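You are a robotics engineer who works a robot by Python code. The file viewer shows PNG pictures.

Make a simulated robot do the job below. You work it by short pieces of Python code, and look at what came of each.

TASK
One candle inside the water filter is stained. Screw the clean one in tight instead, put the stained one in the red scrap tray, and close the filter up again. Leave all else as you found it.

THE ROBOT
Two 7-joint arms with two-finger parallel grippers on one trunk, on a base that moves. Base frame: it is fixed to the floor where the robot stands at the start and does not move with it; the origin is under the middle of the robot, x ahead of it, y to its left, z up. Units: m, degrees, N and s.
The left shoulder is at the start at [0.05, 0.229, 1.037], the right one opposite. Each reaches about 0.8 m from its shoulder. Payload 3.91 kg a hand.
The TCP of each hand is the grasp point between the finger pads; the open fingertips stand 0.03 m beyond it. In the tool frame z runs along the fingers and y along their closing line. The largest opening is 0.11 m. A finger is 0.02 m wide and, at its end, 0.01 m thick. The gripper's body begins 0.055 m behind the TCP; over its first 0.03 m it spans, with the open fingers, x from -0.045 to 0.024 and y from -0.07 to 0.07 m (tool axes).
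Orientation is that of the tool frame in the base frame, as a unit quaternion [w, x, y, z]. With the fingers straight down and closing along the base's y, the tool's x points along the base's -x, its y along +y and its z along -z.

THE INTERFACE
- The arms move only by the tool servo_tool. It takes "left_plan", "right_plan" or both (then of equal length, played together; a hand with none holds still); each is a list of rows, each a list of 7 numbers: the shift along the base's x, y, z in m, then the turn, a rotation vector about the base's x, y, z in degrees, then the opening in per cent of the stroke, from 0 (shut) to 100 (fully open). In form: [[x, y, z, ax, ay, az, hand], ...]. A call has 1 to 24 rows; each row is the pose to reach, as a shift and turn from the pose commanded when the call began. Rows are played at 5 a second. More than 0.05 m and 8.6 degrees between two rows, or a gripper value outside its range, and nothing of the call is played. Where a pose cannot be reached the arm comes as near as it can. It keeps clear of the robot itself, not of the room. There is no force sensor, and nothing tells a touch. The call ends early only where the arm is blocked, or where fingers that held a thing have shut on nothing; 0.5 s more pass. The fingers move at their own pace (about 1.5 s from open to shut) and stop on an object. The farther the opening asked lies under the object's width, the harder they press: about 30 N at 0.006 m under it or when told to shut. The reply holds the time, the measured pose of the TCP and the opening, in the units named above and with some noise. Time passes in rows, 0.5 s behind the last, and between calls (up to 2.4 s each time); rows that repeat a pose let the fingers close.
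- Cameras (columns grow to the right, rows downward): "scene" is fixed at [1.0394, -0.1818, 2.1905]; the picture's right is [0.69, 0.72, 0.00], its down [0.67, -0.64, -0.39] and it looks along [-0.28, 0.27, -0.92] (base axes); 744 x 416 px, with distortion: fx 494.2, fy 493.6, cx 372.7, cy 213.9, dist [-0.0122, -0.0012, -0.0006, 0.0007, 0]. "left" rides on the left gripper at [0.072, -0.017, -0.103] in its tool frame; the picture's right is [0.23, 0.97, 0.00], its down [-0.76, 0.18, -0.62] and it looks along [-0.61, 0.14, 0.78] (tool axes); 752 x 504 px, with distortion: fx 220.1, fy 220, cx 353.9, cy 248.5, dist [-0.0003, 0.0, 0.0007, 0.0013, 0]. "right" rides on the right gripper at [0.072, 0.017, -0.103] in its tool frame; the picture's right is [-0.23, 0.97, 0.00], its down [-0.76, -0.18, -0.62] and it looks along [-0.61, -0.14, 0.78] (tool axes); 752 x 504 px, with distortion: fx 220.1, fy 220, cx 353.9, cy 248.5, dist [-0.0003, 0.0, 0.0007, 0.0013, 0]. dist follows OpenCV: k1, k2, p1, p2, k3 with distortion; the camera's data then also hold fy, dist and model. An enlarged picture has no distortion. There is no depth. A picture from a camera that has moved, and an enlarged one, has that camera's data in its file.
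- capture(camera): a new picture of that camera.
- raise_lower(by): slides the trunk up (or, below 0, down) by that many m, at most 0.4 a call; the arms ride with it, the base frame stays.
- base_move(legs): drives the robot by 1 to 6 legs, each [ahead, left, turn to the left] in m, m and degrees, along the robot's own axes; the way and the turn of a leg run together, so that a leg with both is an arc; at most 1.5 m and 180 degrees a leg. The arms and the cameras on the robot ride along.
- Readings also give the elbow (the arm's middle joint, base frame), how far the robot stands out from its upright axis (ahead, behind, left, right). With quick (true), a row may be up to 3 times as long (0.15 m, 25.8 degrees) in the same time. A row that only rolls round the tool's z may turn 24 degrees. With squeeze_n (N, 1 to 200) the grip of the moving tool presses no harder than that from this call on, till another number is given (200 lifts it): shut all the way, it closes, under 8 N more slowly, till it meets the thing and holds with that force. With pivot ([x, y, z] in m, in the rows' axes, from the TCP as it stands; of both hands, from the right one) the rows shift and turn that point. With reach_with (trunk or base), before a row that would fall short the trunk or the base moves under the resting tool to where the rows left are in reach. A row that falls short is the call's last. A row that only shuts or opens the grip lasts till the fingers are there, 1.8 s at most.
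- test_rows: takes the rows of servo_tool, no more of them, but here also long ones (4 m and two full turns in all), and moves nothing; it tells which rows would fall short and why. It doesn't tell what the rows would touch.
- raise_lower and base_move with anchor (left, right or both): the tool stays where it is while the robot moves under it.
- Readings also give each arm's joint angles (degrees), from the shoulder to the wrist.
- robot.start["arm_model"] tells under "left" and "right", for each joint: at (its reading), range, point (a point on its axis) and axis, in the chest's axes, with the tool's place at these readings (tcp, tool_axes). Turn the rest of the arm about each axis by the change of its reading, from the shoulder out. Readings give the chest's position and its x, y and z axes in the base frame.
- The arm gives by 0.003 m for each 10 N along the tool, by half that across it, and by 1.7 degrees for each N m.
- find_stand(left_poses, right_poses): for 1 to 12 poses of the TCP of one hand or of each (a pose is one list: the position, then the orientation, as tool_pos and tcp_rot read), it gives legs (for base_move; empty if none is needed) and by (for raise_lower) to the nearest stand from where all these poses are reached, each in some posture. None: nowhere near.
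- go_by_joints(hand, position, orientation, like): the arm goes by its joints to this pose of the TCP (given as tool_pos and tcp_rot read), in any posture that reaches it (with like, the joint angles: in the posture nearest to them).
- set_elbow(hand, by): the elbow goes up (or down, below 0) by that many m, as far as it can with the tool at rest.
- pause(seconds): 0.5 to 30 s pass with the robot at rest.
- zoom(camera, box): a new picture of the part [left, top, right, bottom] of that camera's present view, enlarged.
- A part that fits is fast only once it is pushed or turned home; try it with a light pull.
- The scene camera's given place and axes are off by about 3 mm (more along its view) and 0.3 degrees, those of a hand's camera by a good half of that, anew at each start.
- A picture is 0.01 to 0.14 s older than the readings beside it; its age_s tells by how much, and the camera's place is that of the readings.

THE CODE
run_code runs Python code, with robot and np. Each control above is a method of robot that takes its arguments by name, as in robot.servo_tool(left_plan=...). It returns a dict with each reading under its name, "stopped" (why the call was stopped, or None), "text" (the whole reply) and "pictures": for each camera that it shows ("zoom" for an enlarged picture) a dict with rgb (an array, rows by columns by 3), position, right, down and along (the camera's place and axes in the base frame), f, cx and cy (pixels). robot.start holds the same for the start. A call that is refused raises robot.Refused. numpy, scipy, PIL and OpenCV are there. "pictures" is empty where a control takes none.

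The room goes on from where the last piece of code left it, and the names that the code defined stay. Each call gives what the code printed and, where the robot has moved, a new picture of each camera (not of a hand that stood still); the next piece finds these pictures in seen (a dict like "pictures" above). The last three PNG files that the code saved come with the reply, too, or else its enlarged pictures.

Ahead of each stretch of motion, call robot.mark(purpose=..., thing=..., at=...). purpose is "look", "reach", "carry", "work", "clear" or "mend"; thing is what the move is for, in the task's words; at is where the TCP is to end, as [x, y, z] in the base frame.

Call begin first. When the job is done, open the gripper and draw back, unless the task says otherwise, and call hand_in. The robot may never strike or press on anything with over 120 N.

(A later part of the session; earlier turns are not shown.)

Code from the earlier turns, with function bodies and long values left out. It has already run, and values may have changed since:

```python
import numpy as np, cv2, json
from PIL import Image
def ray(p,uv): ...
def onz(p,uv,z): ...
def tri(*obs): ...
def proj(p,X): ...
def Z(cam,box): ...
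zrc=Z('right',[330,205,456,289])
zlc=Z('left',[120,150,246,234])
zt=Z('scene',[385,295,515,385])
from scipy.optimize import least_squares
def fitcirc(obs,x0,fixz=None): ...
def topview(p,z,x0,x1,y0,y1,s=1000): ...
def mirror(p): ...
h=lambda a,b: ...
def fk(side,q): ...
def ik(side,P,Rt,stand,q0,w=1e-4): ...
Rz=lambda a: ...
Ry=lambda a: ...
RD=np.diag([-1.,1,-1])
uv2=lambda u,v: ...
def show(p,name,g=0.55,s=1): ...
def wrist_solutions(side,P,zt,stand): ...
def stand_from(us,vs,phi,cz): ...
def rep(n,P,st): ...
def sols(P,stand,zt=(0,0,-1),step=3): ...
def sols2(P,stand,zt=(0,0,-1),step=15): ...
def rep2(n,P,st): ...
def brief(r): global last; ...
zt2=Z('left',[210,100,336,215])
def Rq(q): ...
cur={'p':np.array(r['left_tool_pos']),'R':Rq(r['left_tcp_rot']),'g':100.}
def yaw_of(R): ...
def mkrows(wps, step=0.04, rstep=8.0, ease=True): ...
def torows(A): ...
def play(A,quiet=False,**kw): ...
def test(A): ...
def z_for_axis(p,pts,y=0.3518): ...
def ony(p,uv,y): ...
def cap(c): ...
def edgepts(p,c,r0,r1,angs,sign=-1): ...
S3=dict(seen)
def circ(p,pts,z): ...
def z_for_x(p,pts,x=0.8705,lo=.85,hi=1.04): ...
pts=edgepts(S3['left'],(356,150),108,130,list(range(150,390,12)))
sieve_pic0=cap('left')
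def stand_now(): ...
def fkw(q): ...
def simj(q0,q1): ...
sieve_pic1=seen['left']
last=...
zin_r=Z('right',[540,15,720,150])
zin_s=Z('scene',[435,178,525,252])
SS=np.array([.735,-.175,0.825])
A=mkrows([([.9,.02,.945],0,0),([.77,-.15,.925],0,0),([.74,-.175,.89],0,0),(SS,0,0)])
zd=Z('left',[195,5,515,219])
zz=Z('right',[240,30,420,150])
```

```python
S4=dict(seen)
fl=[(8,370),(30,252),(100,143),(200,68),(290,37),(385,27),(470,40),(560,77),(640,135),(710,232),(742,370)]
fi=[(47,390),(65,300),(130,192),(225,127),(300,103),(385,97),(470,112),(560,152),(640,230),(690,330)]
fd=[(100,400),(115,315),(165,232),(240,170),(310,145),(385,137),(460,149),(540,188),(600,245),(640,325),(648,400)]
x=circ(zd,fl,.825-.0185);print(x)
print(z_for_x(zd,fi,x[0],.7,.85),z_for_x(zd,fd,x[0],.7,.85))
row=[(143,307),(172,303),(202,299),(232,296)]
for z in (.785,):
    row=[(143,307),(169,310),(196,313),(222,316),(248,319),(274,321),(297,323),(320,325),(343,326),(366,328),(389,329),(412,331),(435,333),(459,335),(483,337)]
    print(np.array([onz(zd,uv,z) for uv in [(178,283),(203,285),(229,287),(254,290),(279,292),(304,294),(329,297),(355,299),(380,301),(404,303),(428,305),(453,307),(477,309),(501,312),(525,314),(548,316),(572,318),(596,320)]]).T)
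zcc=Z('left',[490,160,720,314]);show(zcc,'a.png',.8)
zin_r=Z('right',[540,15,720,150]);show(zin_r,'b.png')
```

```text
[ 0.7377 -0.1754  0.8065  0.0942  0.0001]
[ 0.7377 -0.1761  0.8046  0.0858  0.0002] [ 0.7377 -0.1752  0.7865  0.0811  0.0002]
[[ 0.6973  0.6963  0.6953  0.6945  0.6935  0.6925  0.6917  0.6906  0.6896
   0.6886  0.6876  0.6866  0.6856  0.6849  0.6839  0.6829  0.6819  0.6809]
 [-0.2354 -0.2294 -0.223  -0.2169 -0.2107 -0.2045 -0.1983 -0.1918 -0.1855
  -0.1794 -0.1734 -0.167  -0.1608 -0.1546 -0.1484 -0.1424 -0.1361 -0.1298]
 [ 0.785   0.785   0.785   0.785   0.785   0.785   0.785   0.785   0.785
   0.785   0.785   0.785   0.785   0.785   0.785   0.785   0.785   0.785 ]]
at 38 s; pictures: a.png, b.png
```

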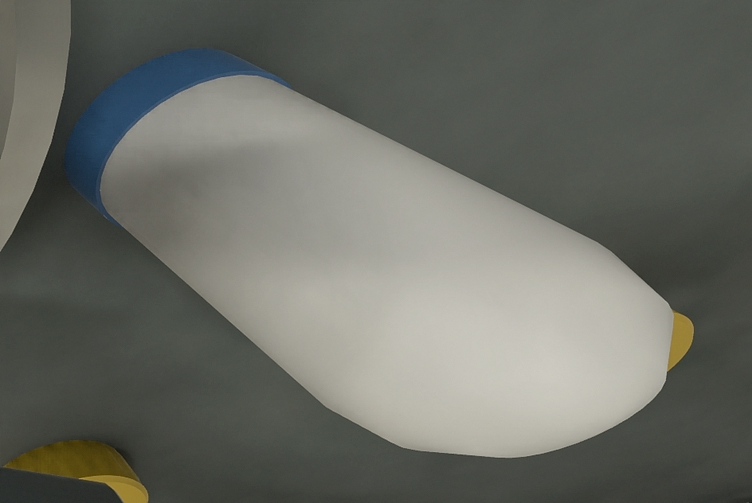

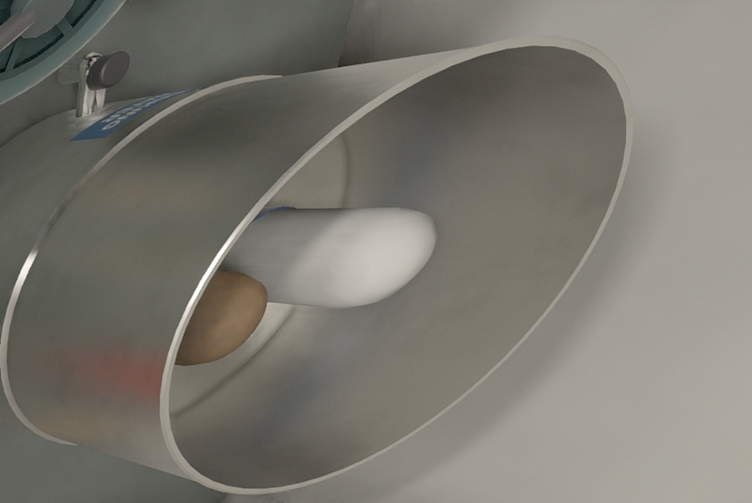

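```python
p0=edgepts(sieve_pic0,(354,167),140,168,list(range(150,250,12))+list(range(310,390,12)))
print('flange',fitcirc([(S3['left'],pts),(sieve_pic0,p0)],[.87,.352,1.006,.092]))
SD=np.array([.735,-.175,0.798])
r=play([[SD[0],SD[1],z,0,0] for z in (0.816,0.806,0.801,0.798)]);sieve_set_r=r
a=cap('left')
robot.mark(purpose='clear',thing='sieve inside the water filter',at=SD.tolist())
r=play([[*SD,0,33]]);b=cap('left');sieve_rel_pic=b;sieve_rel_r=r
for p in (sieve_pic0,sieve_pic1,S4['left'],a,b): print(edgepts(p,(354,167),140,168,[170,200,225,245,315,340]).round(1).tolist())
zcc2=Z('left',[510,180,752,342]);show(zcc2,'a.png',.8)
```

```text
flange (array([0.8687, 0.3507, 1.0109, 0.0891]), np.float64(0.0003957909638712227))
t 39.5 cmd [ 0.735 -0.175  0.798] 0.0 pos [0.7341, -0.1752, 0.7981] yaw 0.1 z-axis [-0.002  0.002 -1.   ] gap 0.0172 q [55.2, 4.0, -94.9, 84.9, 55.8, -80.9, 85.3] elbow uv [0.7016 0.0192 1.0486] chest [0.3906, -0.1142, 1.2268]
t 40.0 cmd [ 0.735 -0.175  0.798] 0.0 pos [0.734, -0.1752, 0.798] yaw 0.1 z-axis [-0.002  0.002 -1.   ] gap 0.0361 q [55.1, 4.0, -94.9, 84.8, 55.8, -80.9, 85.3] elbow uv [0.7016 0.0192 1.0486] chest [0.3905, -0.1142, 1.2269]
[[200.4, 194.1], [206.3, 113.2], [244.4, 57.4], [289.4, 28.5], [464.0, 57.0], [502.1, 113.1]]
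[[200.4, 194.1], [206.3, 113.2], [244.4, 57.4], [289.3, 28.3], [464.0, 57.0], [501.9, 113.2]]
[[200.6, 194.1], [206.7, 113.4], [244.5, 57.5], [289.6, 28.9], [463.7, 57.3], [501.7, 113.2]]
[[200.6, 194.1], [206.5, 113.3], [244.5, 57.5], [289.5, 28.7], [463.7, 57.3], [501.7, 113.2]]
[[206.1, 193.1], [211.4, 115.1], [247.7, 60.7], [291.2, 32.3], [460.8, 60.2], [496.6, 115.1]]
at 40 s; pictures: scene, left, a.png
```

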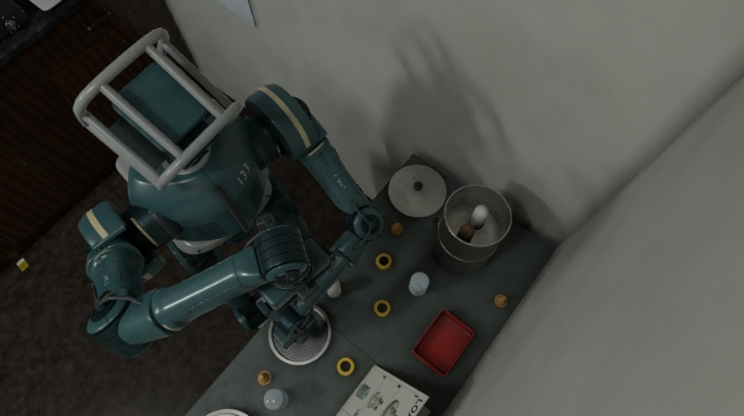

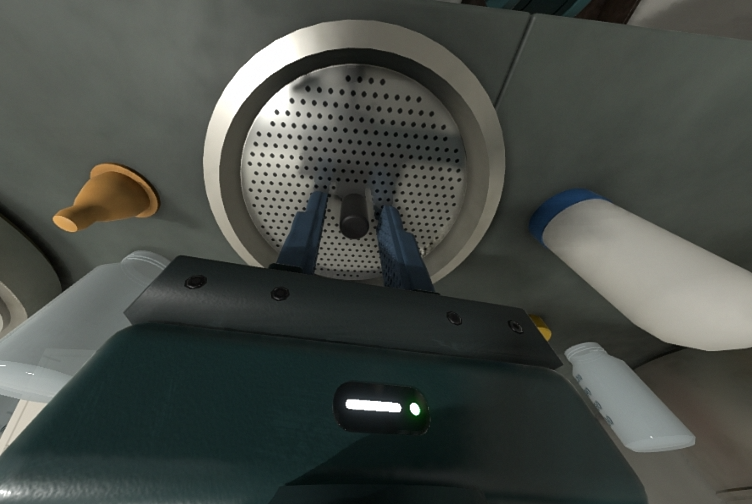

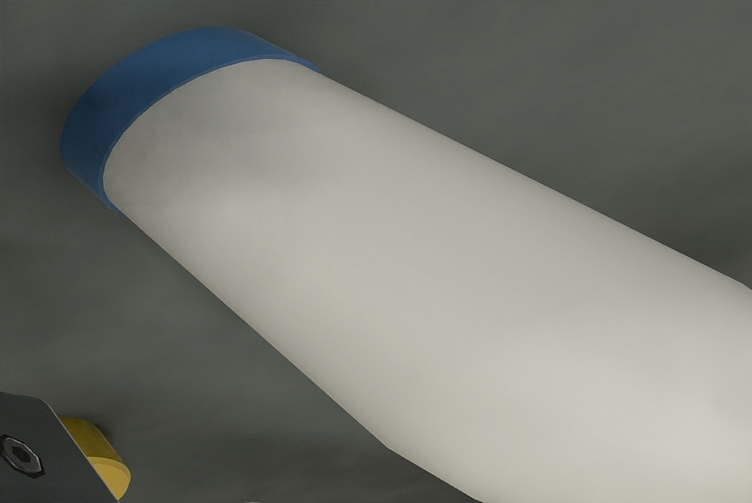

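```python
def hdist(p,uv,c):
    o,d=ray(p,uv);n=np.array([-d[1],d[0]]);n/=np.linalg.norm(n);return abs(n@(np.array(c[:2])-o[:2]))
def zat(p,uv,c):
    o,d=ray(p,uv);t=(np.array(c[:2])-o[:2])@d[:2]/(d[:2]@d[:2]);return o[2]+t*d[2]
sil=[(zcc,[(320,99),(595,242),(140,243),(326,404)]),(zcc2,[(340,82),(745,285),(140,228),(388,447)]),(zrc,[(219,200),(224,270),(305,195),(317,262)]),(zlc,[(370,200),(310,238),(450,274),(390,318)])]
s=least_squares(lambda q:[hdist(p,uv,q)-q[2] for p,l in sil for uv in l],[.707,-.025,.022]);print(s.x,s.fun)
CC=s.x[:2]
print('shoulder z',[round(zat(zcc,uv,CC),4) for uv in [(600,244),(326,404),(403,447),(671,306)]],zat(zcc2,(388,447),CC))
ba=[(zcc,[(64,165),(72,133),(100,96),(150,61),(200,48),(235,56)]),(zcc2,[(60,148),(70,115),(105,73),(160,38),(215,26),(250,33)]),(zrc,[(215,175),(225,153),(258,138),(290,148),(302,168)]),(zlc,[(400,179),(420,174),(455,186),(480,212),(486,240)])]
print('base',fitcirc(ba,[.707,-.025,.76,.023]))
print('collar top',fitcirc([(zcc,[(100,190),(110,155),(140,118),(190,86),(240,74),(275,80)]),(zcc2,[(103,185),(113,152),(150,110),(210,71),(265,58),(300,63)]),(zrc,[(219,190),(230,167),(260,156),(290,165),(302,183)])],[.707,-.025,.77,.023]))
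# filter
rimR2=[(160,400),(172,340),(222,255),(300,163),(400,83),(480,45),(540,36),(600,52),(634,125),(600,238),(520,345),(400,443),(250,494),(185,470)]
rimS2=[(171,200),(190,122),(250,62),(345,38),(430,55),(510,117),(551,222),(520,318),(465,365),(380,386),(285,363),(205,292)]
print('rim',z_for_axis(zin_r,rimR2),z_for_axis(zin_s,rimS2))
for z in (.96,.97,.98):
    print(z,'scene',onz(zin_s,(297,301),z),onz(zin_s,(379,194),z))
print('white',tri((zin_s,(379,194)),(zin_r,(365,258))))
```

```text
[ 0.7077 -0.0243  0.0204] [ 0.0001 -0.0007  0.0012  0.0005  0.0015  0.0014 -0.001  -0.0012  0.0004
  0.0006 -0.0013 -0.0009 -0.0012 -0.0011  0.0012  0.0005]
shoulder z [np.float64(0.839), np.float64(0.8394), np.float64(0.8512), np.float64(0.8508)] 0.8400355779025254
base (array([ 0.7083, -0.0264,  0.7631,  0.021 ]), np.float64(0.0014587323562641856))
collar top (array([ 0.7073, -0.0264,  0.7767,  0.02  ]), np.float64(0.0012507822968516665))
rim (array([0.8723, 0.3518, 1.0049, 0.0865]), np.float64(0.0006807353429356665)) (array([0.8712, 0.3518, 1.0206, 0.0859]), np.float64(0.0005387174611039593))
0.96 scene [0.8739 0.3212 0.96  ] [0.8641 0.3906 0.96  ]
0.97 scene [0.8752 0.3171 0.97  ] [0.8655 0.386  0.97  ]
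0.98 scene [0.8766 0.3131 0.98  ] [0.8669 0.3813 0.98  ]
white (array([0.8654, 0.3918, 0.9523]), [0.0032, 0.0032])
at 40 s; pictures: none, as the robot has not moved
```

```python
C0=np.array([.875,.3135])
for like in ([50,65,-50,85,50,-100,50],[90,70,-90,85,90,-90,50]):
    print(ik('left',[*C0,.965],RD,stand_now(),np.array(like,float)))
A=mkrows([([SD[0],SD[1],0.85],0,33),([.76,-.14,.94],-18,40),([.86,.17,1.07],-95,50),([*C0,1.075],-130,50)],step=0.04)
B=np.vstack([A,[*C0,1.02,-210,50],[*C0,.962,-210,50]])
print(len(A))
if test(B):
    robot.mark(purpose='reach',thing='stained candle',at=[*map(float,C0),0.962])
    r=play(A);print(r['stands out'])
    za=Z('left',[270,95,450,215]);show(za,'a.png',.7)
```

```text
(array([ 50.524 ,  58.9648, -45.4733,  82.9978,  69.7497, -96.42  ,
        15.1093]), np.float64(5.052830540632922e-08), array([0.5815, 0.3734, 1.1283]))
(array([ 82.7409,  64.8744, -92.9705,  82.9936,  88.0781, -80.1553,
        18.2843]), np.float64(4.258527469935426e-08), array([0.5881, 0.3873, 1.2069]))
19
every row is in reach
t 44.3 cmd [0.875  0.3135 1.075 ] -130.0 pos [0.8751, 0.3132, 1.0735] yaw -130.0 z-axis [-0.0018 -0.0008 -1.    ] gap 0.0557 q [85.8, 65.1, -77.1, 83.9, 87.3, -98.9, -111.7] elbow uv [0.6357 0.3038 1.2181] chest [0.3906, -0.1141, 1.2267]
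[0.544, 0.295, 0.562, 0.315]
at 44 s; pictures: scene, left, a.png
```

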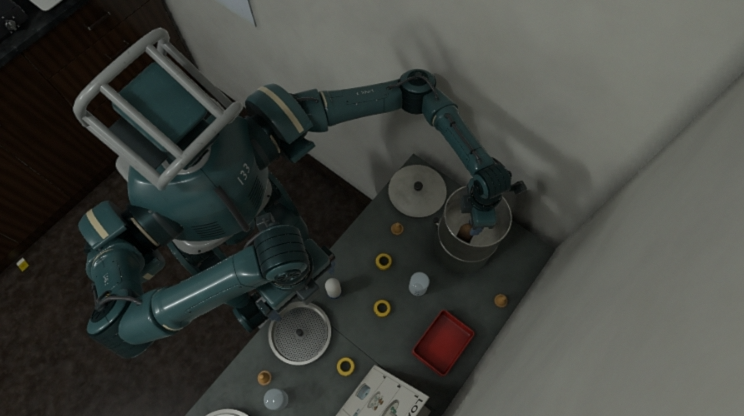

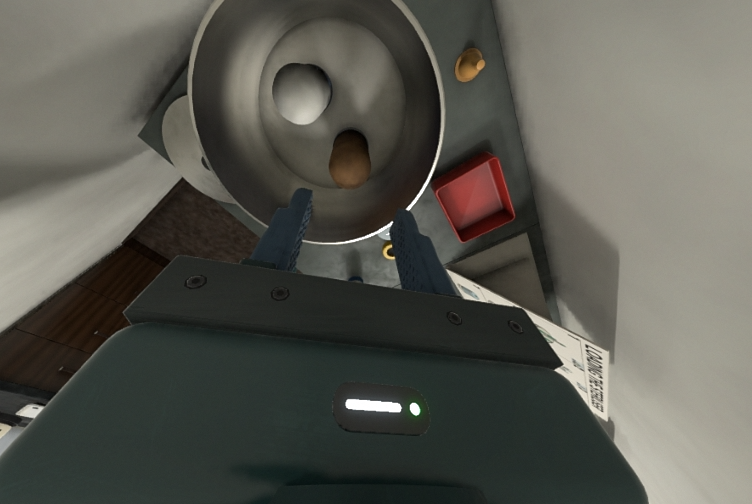

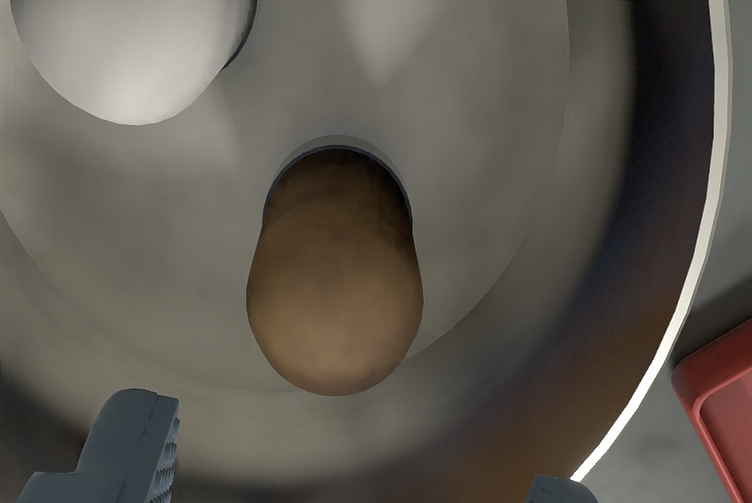

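```python
S5=dict(seen)
from scipy.ndimage import map_coordinates
def refine(p,uv,n,w=6):
    # strongest colour edge along direction n through uv
    im=cv2.GaussianBlur(((p['rgb']/255.)**.6).astype(np.float32),(0,0),1.0);n=np.array(n,float);n/=np.linalg.norm(n)
    t=np.arange(-w,w+.01,.1);g=0
    for c in range(3): g=g+np.gradient(map_coordinates(im[...,c],[uv[1]+t*n[1],uv[0]+t*n[0]],order=3))**2
    i=np.argmax(g);return (uv[0]+t[i]*n[0],uv[1]+t[i]*n[1])
sa=[refine(za,uv,(1,0)) for uv in [(258,240),(250,275),(416,245),(421,278)]];print(np.round(sa,1))
r=play(mkrows([([*C0,1.02],-182,44)],step=0.02))
zb_=Z('left',[270,105,450,225]);show(zb_,'a.png',.7)
zz=Z('right',[540,15,720,150]);show(zz,'b.png')
```

```text
[[257.6 240. ]
 [248.4 275. ]
 [414.1 245. ]
 [420.6 278. ]]
t 46.2 cmd [0.875  0.3135 1.02  ] -182.0 pos [0.8742, 0.3127, 1.0214] yaw 177.9 z-axis [-0.004   0.0021 -1.    ] gap 0.0485 q [79.0, 65.5, -77.6, 84.6, 85.2, -92.2, -163.7] elbow uv [0.6338 0.3048 1.2037] chest [0.3906, -0.1141, 1.2267]
at 46 s; pictures: scene, left, a.png, b.png
```

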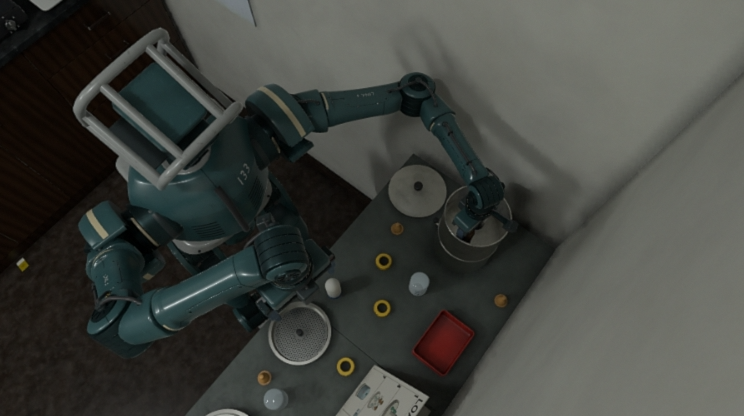

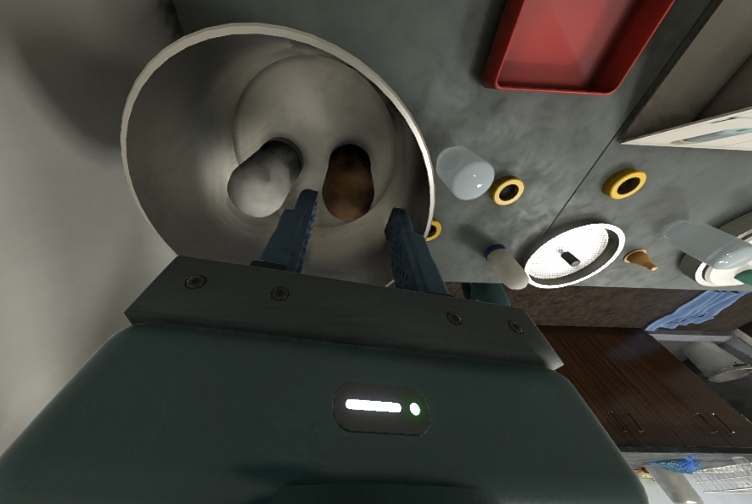

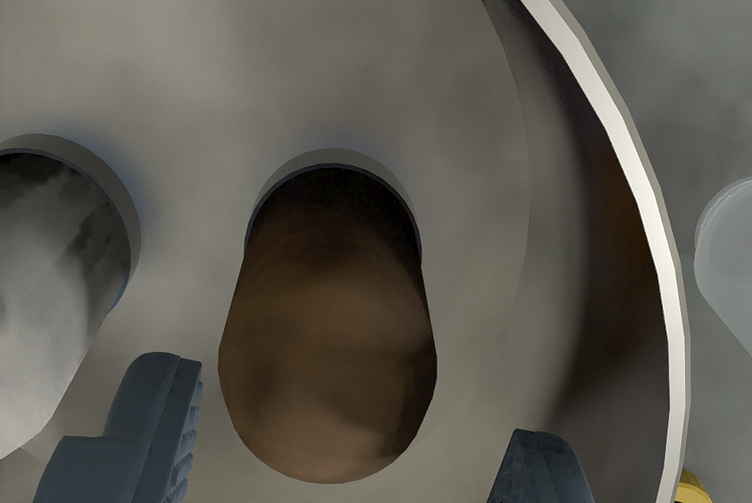

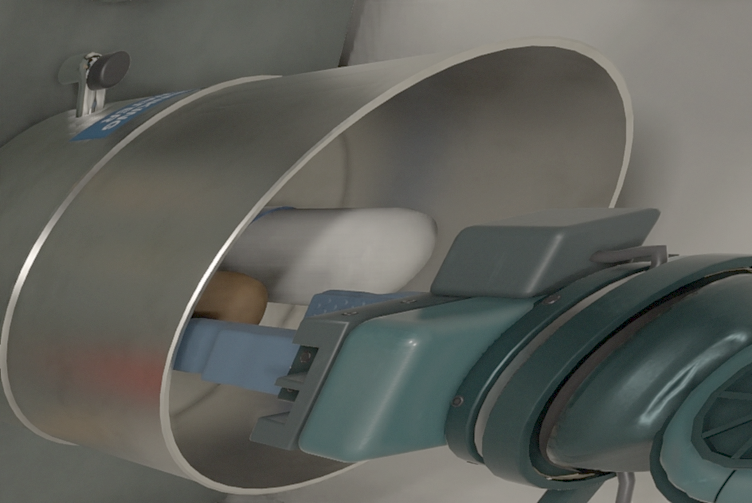

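```python
S6=dict(seen)
sb=[refine(zb_,uv,(1,0)) for uv in [(239,278),(230,312),(221,348),(425,285),(430,318),(435,350)]];print(np.round(sb,1))
s=least_squares(lambda q:[hdist(p,uv,q)-q[2] for p,l in [(za,sa),(zb_,sb)] for uv in l],[.875,.313,.02]);print('axis',s.x,s.fun)
def arc(p,c,pts,w=4): return [refine(p,uv,np.array(uv)-np.array(c),w) for uv in pts]
ca=arc(za,(338,222),[(263,215),(272,182),(298,156),(338,145),(378,157),(403,183),(412,220)],3)
cb=arc(zb_,(333,255),[(245,248),(255,210),(285,178),(333,163),(380,178),(410,212),(421,255)],3)
print('collar',fitcirc([(za,ca),(zb_,cb)],[.875,.313,.9,.02]))
fa=[(276,168),(300,145),(338,135),(376,146),(400,168)];fb=[(256,198),(285,163),(333,148),(380,163),(408,198)]
print('foot',fitcirc([(za,fa),(zb_,fb)],[.875,.313,.89,.02]))
r5=arc(S5['left'],(318,100),[(190,60),(188,100),(200,155),(235,208),(330,245),(370,238),(425,195),(445,120),(435,60),(408,10),(208,10)],3)
r6=arc(S6['left'],(280,160),[(120,135),(135,82),(185,36),(250,23),(320,37),(385,82),(425,145),(436,200),(130,195),(160,243)],3)
print('rim',fitcirc([(S5['left'],r5),(S6['left'],r6)],[.87,.352,1,.086]))
for z in (1.003,1.008): print(circ(S5['left'],r5,z),circ(S6['left'],r6,z))
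print('shoulder',[zat(zb_,uv,s.x) for uv in [(218,362),(437,365)]])
print('tips',onz(zb_,(201,362),1.0214-.03),onz(zb_,(515,430),1.0214-.03))
```

```text
[[237.5 278. ]
 [228.2 312. ]
 [218.4 348. ]
 [423.8 285. ]
 [429.7 318. ]
 [435.2 350. ]]
axis [0.8729 0.3182 0.0208] [ 0.0001 -0.0001 -0.0001  0.0001  0.0001  0.     -0.0001 -0.0001  0.
  0.0001]
collar (array([0.8726, 0.3183, 0.895 , 0.0219]), np.float64(0.00023980912998177505))
foot (array([0.873 , 0.3186, 0.8831, 0.0221]), np.float64(0.00022943696517383367))
rim (array([0.8686, 0.354 , 1.008 , 0.0877]), np.float64(0.0007978521410062486))
[0.8671 0.3532 1.003  0.09   0.001 ] [0.8651 0.355  1.003  0.0918 0.0001]
[0.8683 0.3539 1.008  0.0874 0.001 ] [0.8685 0.3538 1.008  0.0881 0.0001]
shoulder [np.float64(0.970527918190305), np.float64(0.9665310761990182)]
tips [0.8851 0.3394 0.9914] [0.8832 0.2885 0.9914]
at 46 s; pictures: none, as the robot has not moved
```

```python
C1=np.array([.8736,.3174]);GZ=0.968
robot.mark(purpose='reach',thing='stained candle',at=[*map(float,C1),GZ])
r=play([[*C1,z,-182,48] for z in (1.016,1.004,.988,.975,GZ)])
zg0=Z('left',[265,130,445,250]);show(zg0,'a.png',.6);pre_r=r
r=play([[*C1,GZ,-182,0]],squeeze_n=45);cand_grasp=r
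zg1=Z('left',[265,130,445,250]);show(zg1,'b.png',.6)
ztap0=Z('right',[500,0,660,107]);show(ztap0,'c.png')
```

```text
t 47.5 cmd [0.8736 0.3174 0.968 ] -182.0 pos [0.8732, 0.3175, 0.9699] yaw 177.9 z-axis [ 0.002 -0.002 -1.   ] gap 0.0524 q [74.7, 65.6, -81.2, 83.4, 84.5, -83.9, -164.6] elbow uv [0.63   0.303  1.1895] chest [0.3914, -0.1151, 1.2279]
t 48.0 cmd [0.8736 0.3174 0.968 ] -182.0 pos [0.8731, 0.3177, 0.97] yaw 177.9 z-axis [ 0.002 -0.002 -1.   ] gap 0.0397 q [74.7, 65.6, -81.2, 83.4, 84.5, -83.9, -164.5] elbow uv [0.63   0.303  1.1895] chest [0.3913, -0.1151, 1.2279]
at 48 s; pictures: scene, left, a.png, b.png, c.png
```

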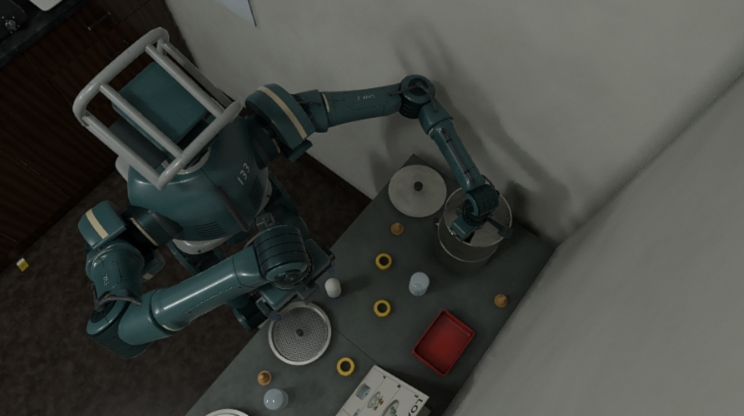

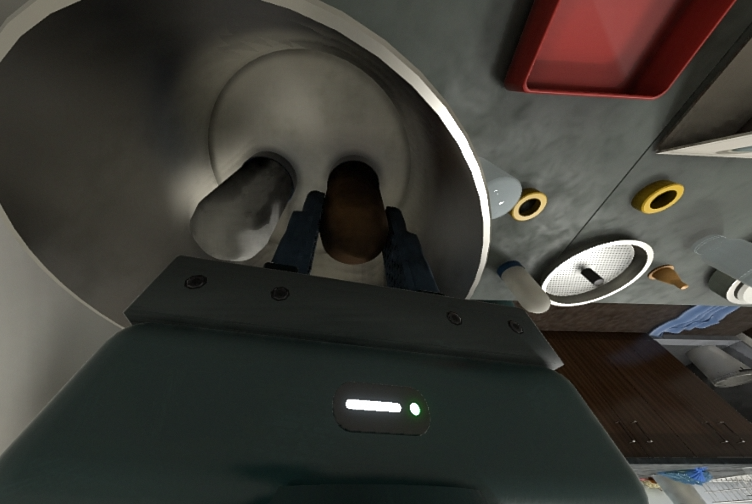

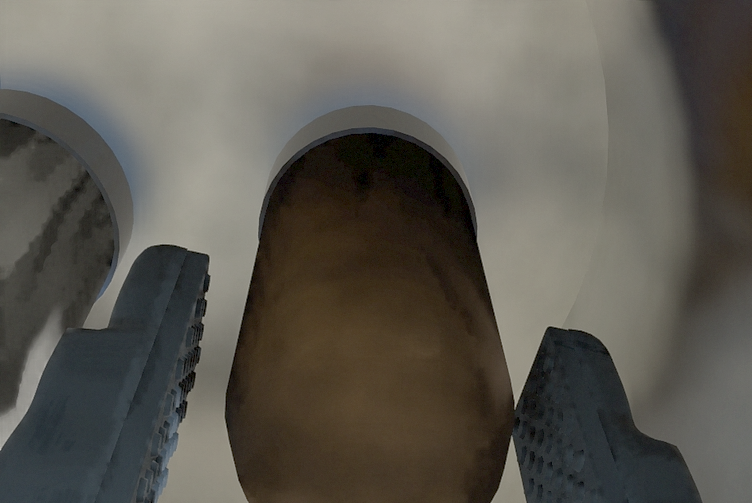

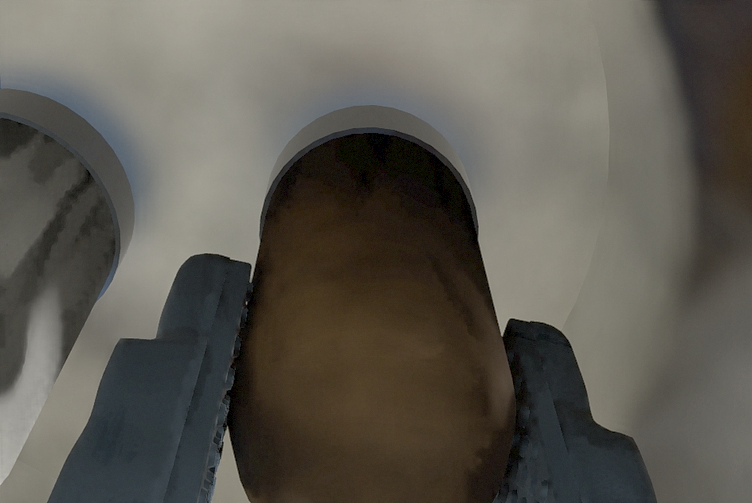

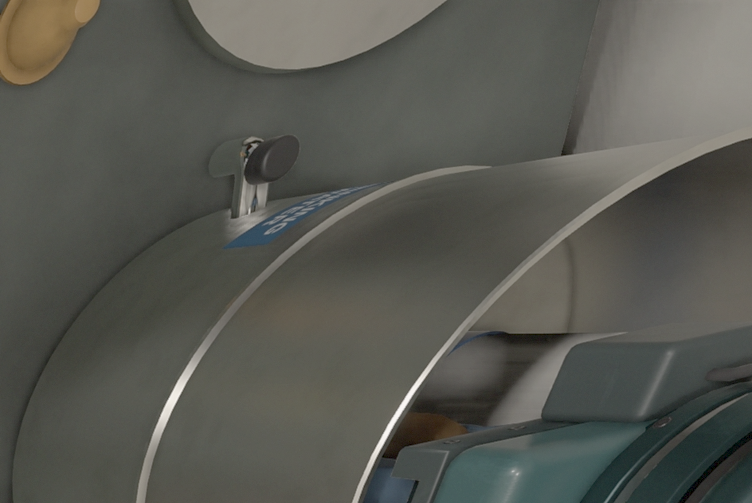

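```python
robot.mark(purpose='work',thing='stained candle',at=[*map(float,C1),GZ+0.004])
r=play([[*C1,GZ+0.003*a/360,-182+a,0] for a in (3,8,14,21,28,36)])
zg2=Z('left',[265,130,445,250]);show(zg2,'b.png',.6)
ztap1=Z('right',[500,0,660,107]);show(ztap1,'c.png')
```

```text
t 49.6 cmd [0.8736 0.3174 0.9683] -146.0 pos [0.8733, 0.3171, 0.9701] yaw -145.9 z-axis [ 0.0044 -0.0007 -1.    ] gap 0.0396 q [73.1, 65.4, -79.0, 83.4, 83.6, -84.6, -128.4] elbow uv [0.6296 0.3046 1.19  ] chest [0.3911, -0.1155, 1.2279]
at 50 s; pictures: scene, left, b.png, c.png
```

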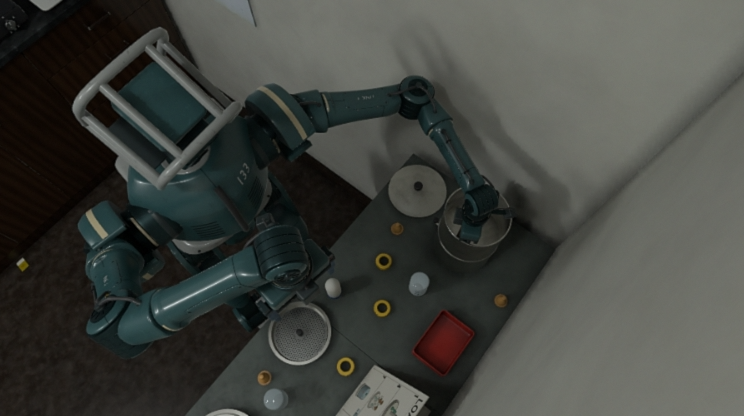

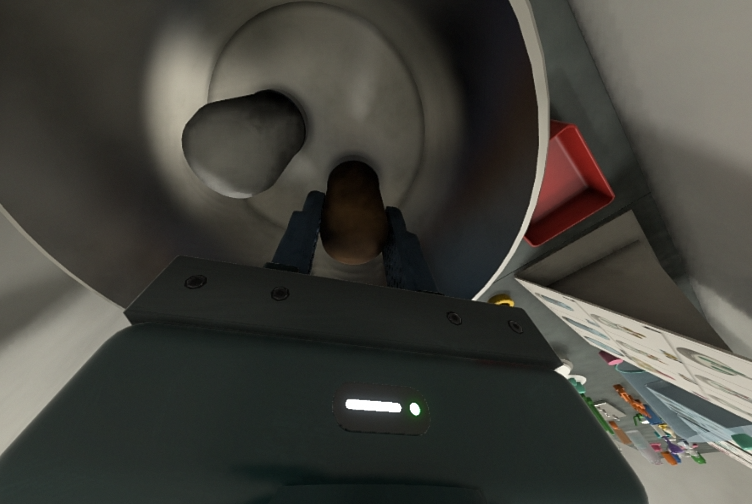

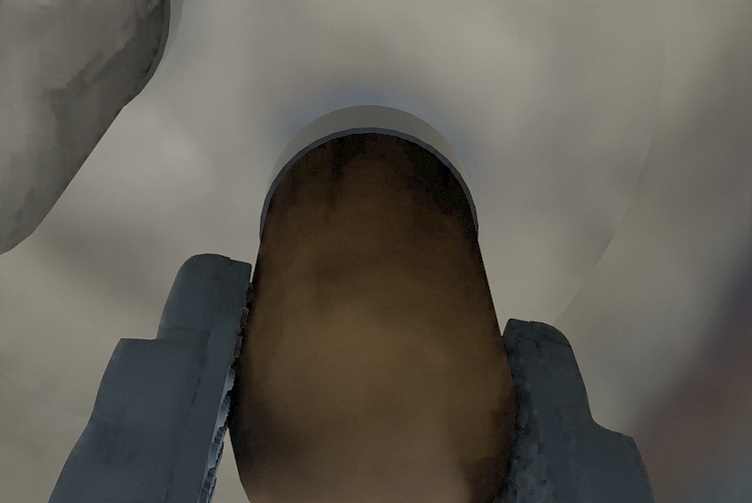

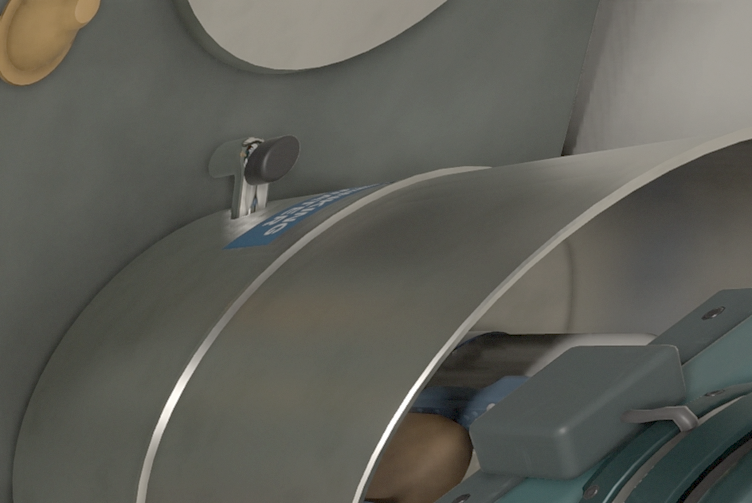

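```python
def screwrows(y1,z1,step=18,g=0):
    y0=cur['yaw'];z0=cur['p'][2];n=int(np.ceil(abs(y1-y0)/step));w=np.r_[.5,np.ones(n-1),.5] if n>1 else np.ones(1);t=np.cumsum(w)/w.sum()
    return np.array([[*cur['p'][:2],z0+(z1-z0)*a,y0+(y1-y0)*a,g] for a in t])
try:
    r=play(screwrows(-2,GZ+0.002))
except robot.Refused as e:
    print('refused',e)
zg3=Z('left',[265,130,445,250]);show(zg3,'b.png',.6)
ztap1=Z('right',[500,0,660,107]);show(ztap1,'c.png')
```

```text
t 51.7 cmd [0.8736 0.3174 0.97  ] -2.0 pos [0.8749, 0.3163, 0.9694] yaw -2.1 z-axis [-0.0039  0.0041 -1.    ] gap 0.0396 q [73.3, 65.0, -78.6, 83.0, 83.3, -85.6, 15.6] elbow uv [0.6332 0.3032 1.1848] chest [0.3912, -0.1141, 1.2248]
at 52 s; pictures: scene, left, b.png, c.png
```

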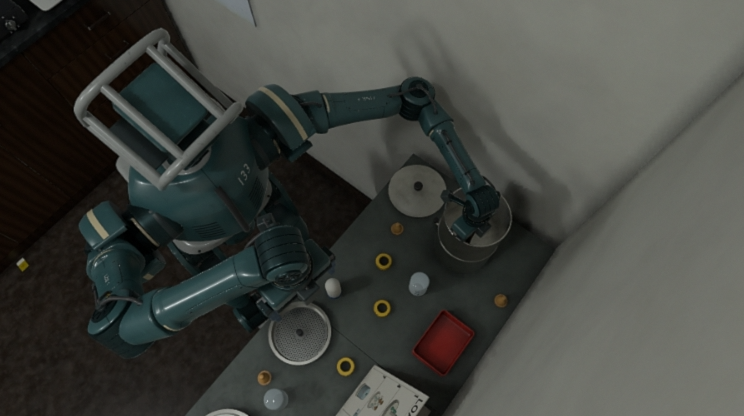

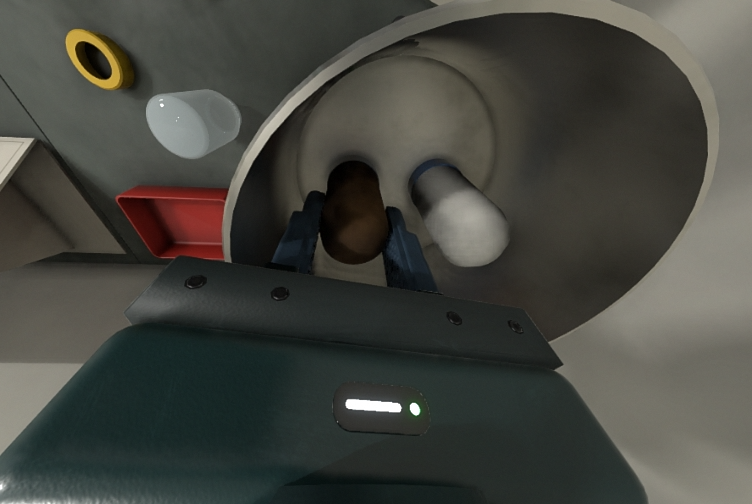

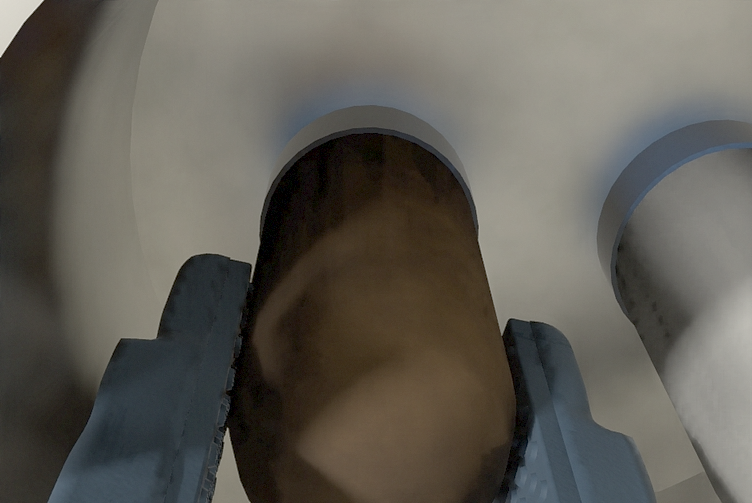

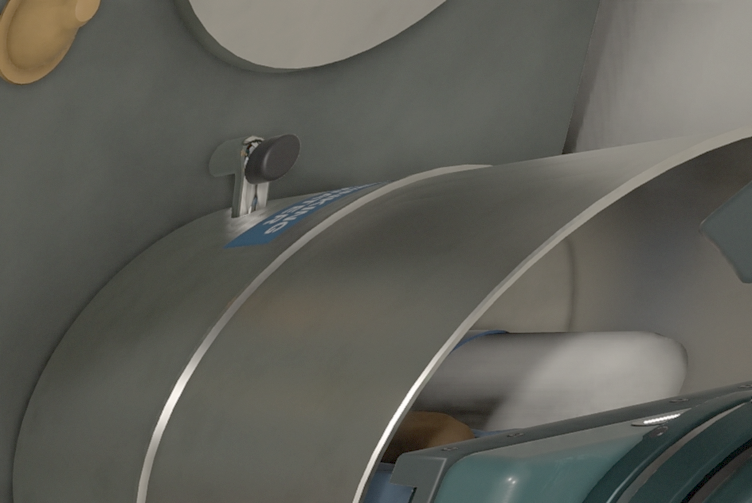

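```python
def rimfit(p,c=(.869,.3525),z=1.008,R=0.0877,dbg=None):
    an=np.radians(np.arange(0,360,4.));P=np.c_[c[0]+R*np.cos(an),c[1]+R*np.sin(an),np.full(len(an),z)]
    P2=P.copy();P2[:,0]+=.002*np.cos(an);P2[:,1]+=.002*np.sin(an)
    ok=(P-p['position'])@p['along']>0.01
    uv=proj(p,P);n=proj(p,P2)-uv;pts=[]
    g=cv2.GaussianBlur(p['rgb'].astype(np.float32).mean(2),(0,0),.8)
    for a,b,o in zip(uv,n,ok):
        if not o or not(10<a[0]<742 and 10<a[1]<240+(a[0]-175)*.14) or (255<a[0]<450 and a[1]>180): continue
        b=b/np.linalg.norm(b);t=np.arange(-10,10,.2);v=np.gradient(map_coordinates(g,[a[1]+t*b[1],a[0]+t*b[0]],order=1));i=np.argmin(v)
        if v[i]<-1.0: pts.append(a+t[i]*b)
    pts=np.array(pts)
    f=lambda q:np.array([np.hypot(*(onz(p,u,q[2])[:2]-q[:2]))-R for u in pts])
    s=least_squares(f,[*c,z],loss='cauchy',f_scale=0.0003)
    return s.x,len(pts),round(float(np.median(abs(s.fun))),5)
S7=dict(seen);x=rimfit(S7['left']);print('half turn',x,np.array(last['left_tool_pos'])-x[0])
x=rimfit(S6['left']);print('above',x,np.array([0.8742,0.3127,1.0214])-x[0])
r=play(screwrows(148,GZ+0.005))
p=cap('left');x=rimfit(p);print('end',x,np.array(r['left_tool_pos'])-x[0])
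zg4=Z('left',[265,130,445,250]);show(zg4,'b.png',.6)
```

```text
half turn (array([0.8685, 0.352 , 1.0093]), 23, 7e-05) [ 0.0064 -0.0357 -0.0399]
above (array([0.8687, 0.3539, 1.0083]), 41, 0.00014) [ 0.0055 -0.0412  0.0131]
t 54.0 cmd [0.8736 0.3174 0.973 ] 148.0 pos [0.8728, 0.319, 0.9702] yaw 148.1 z-axis [ 0.0027 -0.0049 -1.    ] gap 0.0396 q [69.5, 65.2, -73.5, 83.5, 82.0, -86.6, 165.3] elbow uv [0.6316 0.3069 1.1791] chest [0.3924, -0.1135, 1.2279]
end (array([0.8699, 0.3523, 1.0094]), 34, 7e-05) [ 0.0029 -0.0333 -0.0392]
at 54 s; pictures: scene, left, b.png
```

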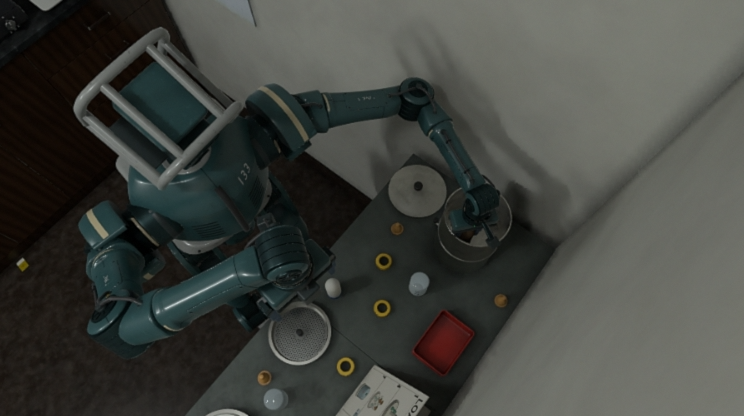

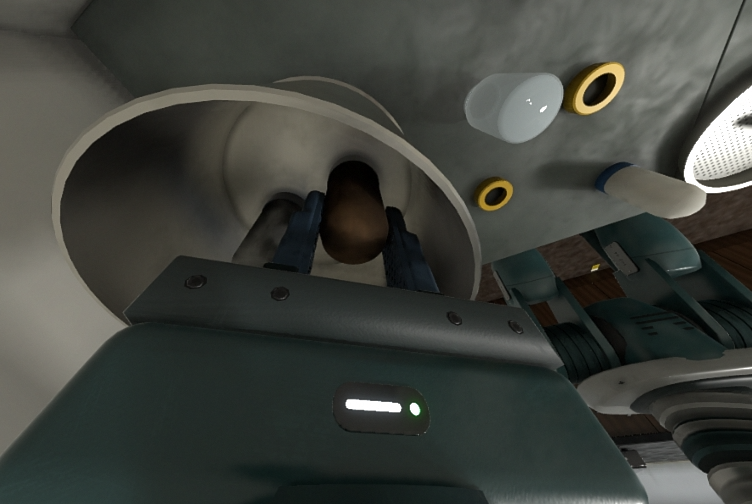

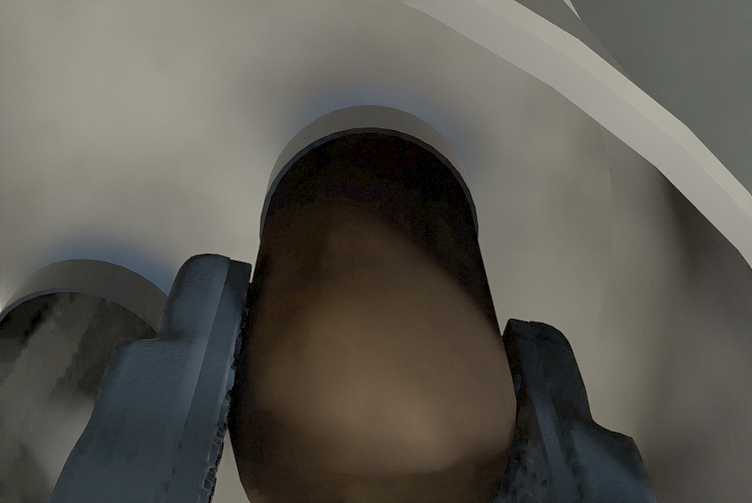

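```python
S8=dict(seen)
def toolcam(p,r):
    R=Rq(r['left_tcp_rot']);q=dict(p)
    q['position']=R.T@(p['position']-np.array(r['left_tool_pos']))
    for k in('right','down','along'): q[k]=R.T@p[k]
    return q
tg=toolcam(zg1,cand_grasp)
ang=np.arange(185,356,1.5)
prof=[]
for p in (zg0,zg1,zg2,zg3,zg4):
    pts=[refine(p,(370+109*np.cos(a),229+101*np.sin(a)),(np.cos(a),np.sin(a)),2.5) for a in np.radians(ang)]
    c=circ(tg,pts,.075);X=np.array([onz(tg,u,.075) for u in pts]);prof.append(np.hypot(X[:,0]-c[0],X[:,1]-c[1])-c[3]);print(c)
img=np.full((600,900,3),255,np.uint8)
for k,v in enumerate(prof):
    P=np.c_[np.arange(len(v))*7+40,60+k*115-v*3e5].astype(np.int32);cv2.polylines(img,[P],False,(200,0,0),2)
Image.fromarray(img).save('a.png')
ims=[cv2.resize(np.clip((p['rgb'][95:250,245:495]/255.*2.2)**.6*255,0,255).astype(np.uint8),None,fx=3,fy=3,interpolation=cv2.INTER_CUBIC) for p in (zg1,zg2,zg3,zg4)]
Image.fromarray(np.vstack([np.hstack(ims[:2]),np.hstack(ims[2:])])).save('b.png')
ztap1=Z('right',[500,0,660,107]);show(ztap1,'c.png')
```

```text
[-0.0007 -0.0012  0.075   0.022   0.    ]
[-0.0006 -0.001   0.075   0.022   0.    ]
[-0.0006 -0.001   0.075   0.022   0.    ]
[-0.0006 -0.001   0.075   0.022   0.    ]
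[-0.0006 -0.001   0.075   0.022   0.    ]
at 54 s; pictures: a.png, b.png, c.png
```

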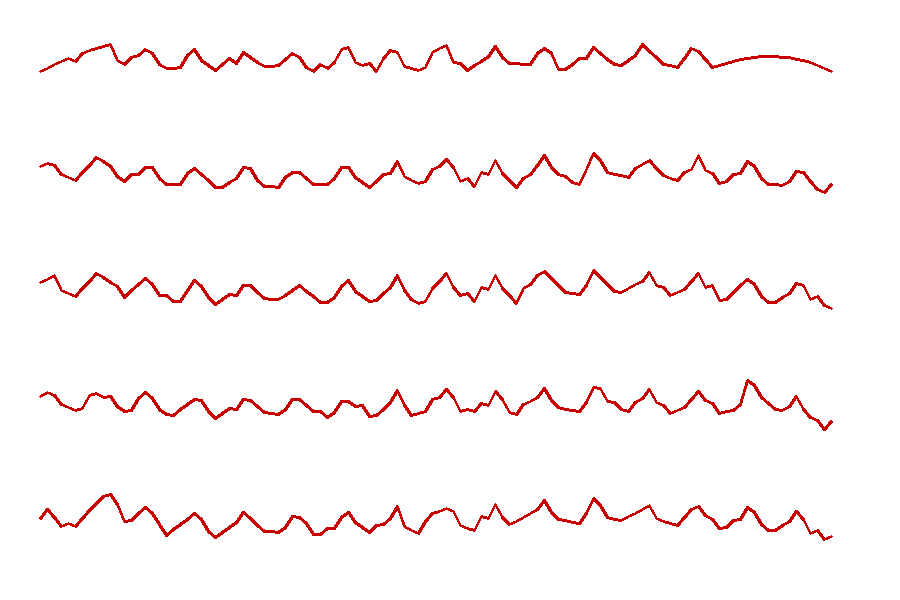

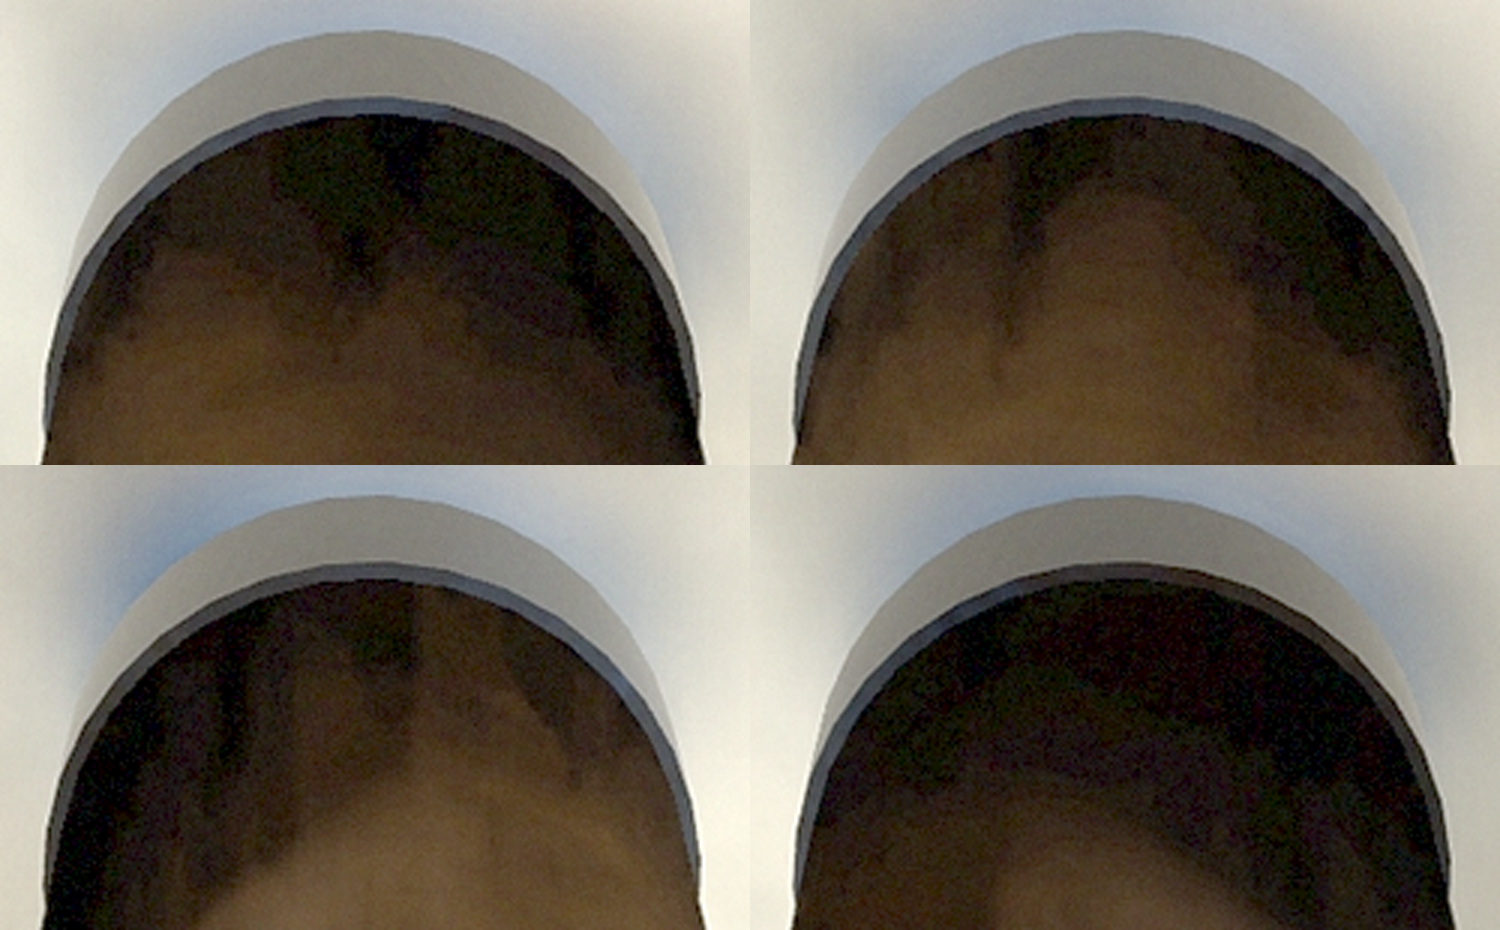

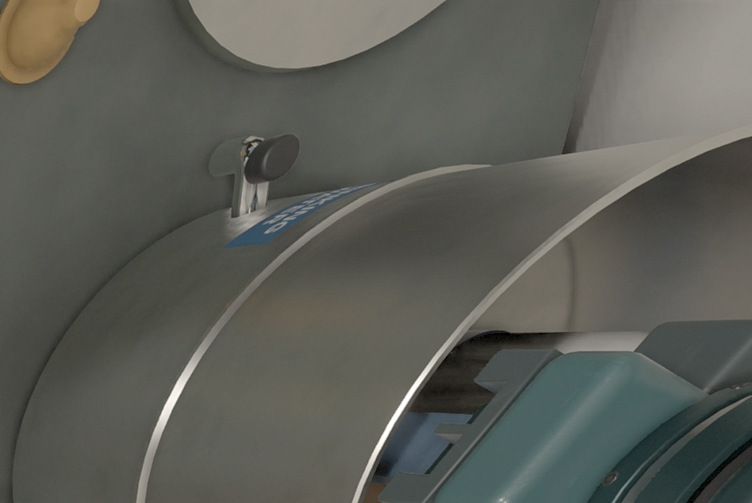

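```python
C1=np.array([.8739,.3174])
robot.mark(purpose='work',thing='stained candle',at=[*map(float,C1),0.975])
def rollrows(y0,y1,z0,z1,g,step=22,c=None):
    c=C1 if c is None else c
    n=int(np.ceil(abs(y1-y0)/step));w=np.r_[.5,np.ones(n-1),.5] if n>1 else np.ones(1);t=np.cumsum(w)/w.sum()
    return np.array([[*c,z0+(z1-z0)*a,y0+(y1-y0)*a,g] for a in t])
def rel(tag):
    p=cap('left');x=rimfit(p);print(tag,'tcp-rim',np.array(last['left_tool_pos'])-x[0],x);return p
def collar(p,guess=(370,229,109,101)):
    pts=[refine(p,(guess[0]+guess[2]*np.cos(a),guess[1]+guess[3]*np.sin(a)),(np.cos(a),np.sin(a)),2.5) for a in np.radians(ang)]
    return circ(tg,pts,.075)
r=play([[*C1,0.9695,148,0],[*C1,0.9695,148,47]]);rel('open')
zo=Z('left',[265,130,445,250]);show(zo,'a.png',.6)
A=rollrows(148,-182,.9695,.9695,47)
r=play(A);rel('wound')
r=play([[*C1,0.9695,-182,0]]);rel('shut')
zh1=Z('left',[265,130,445,250]);show(zh1,'b.png',.6)
if not r['stopped']:
    r=play(rollrows(-182,-32,.9695,.9745,0,18));rel('150')
    zh2=Z('left',[265,130,445,250]);show(zh2,'c.png',.6)
```

```text
t 54.7 cmd [0.8739 0.3174 0.9695] 148.0 pos [0.8731, 0.3191, 0.9705] yaw 148.1 z-axis [ 0.0027 -0.0049 -1.    ] gap 0.0518 q [69.4, 65.0, -73.5, 83.2, 82.0, -86.6, 165.1] elbow uv [0.6307 0.3037 1.1812] chest [0.3909, -0.1138, 1.2276]
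open tcp-rim [ 0.0031 -0.0332 -0.0392] (array([0.87  , 0.3523, 1.0097]), 34, 4e-05)
t 58.2 cmd [0.8739 0.3174 0.9695] -182.0 pos [0.8724, 0.3179, 0.9714] yaw 178.1 z-axis [-0.004   0.0001 -1.    ] gap 0.0518 q [75.4, 65.3, -81.7, 83.2, 84.6, -84.5, -164.3] elbow uv [0.6316 0.3015 1.19  ] chest [0.3901, -0.1145, 1.2273]
wound tcp-rim [ 0.0048 -0.0358 -0.0385] (array([0.8676, 0.3537, 1.0099]), 18, 9e-05)
t 59.1 cmd [0.8739 0.3174 0.9695] -182.0 pos [0.8724, 0.3182, 0.9713] yaw 178.1 z-axis [ 0.     0.002 -1.   ] gap 0.0395 q [75.3, 65.5, -81.7, 83.4, 84.5, -84.3, -164.3] elbow uv [0.6316 0.3027 1.1929] chest [0.3901, -0.1144, 1.2273]
shut tcp-rim [ 0.0038 -0.036  -0.038 ] (array([0.8686, 0.3542, 1.0093]), 18, 7e-05)
t 61.5 cmd [0.8739 0.3174 0.9745] -32.0 pos [0.8748, 0.316, 0.9704] yaw -31.9 z-axis [-0.0005 -0.0019 -1.    ] gap 0.0396 q [71.8, 65.1, -76.5, 83.3, 82.8, -85.9, -14.4] elbow uv [0.6292 0.3026 1.187 ] chest [0.3925, -0.1144, 1.2273]
150 tcp-rim [ 0.0056 -0.0358 -0.0388] (array([0.8692, 0.3518, 1.0092]), 19, 8e-05)
at 61 s; pictures: scene, left, a.png, b.png, c.png
```

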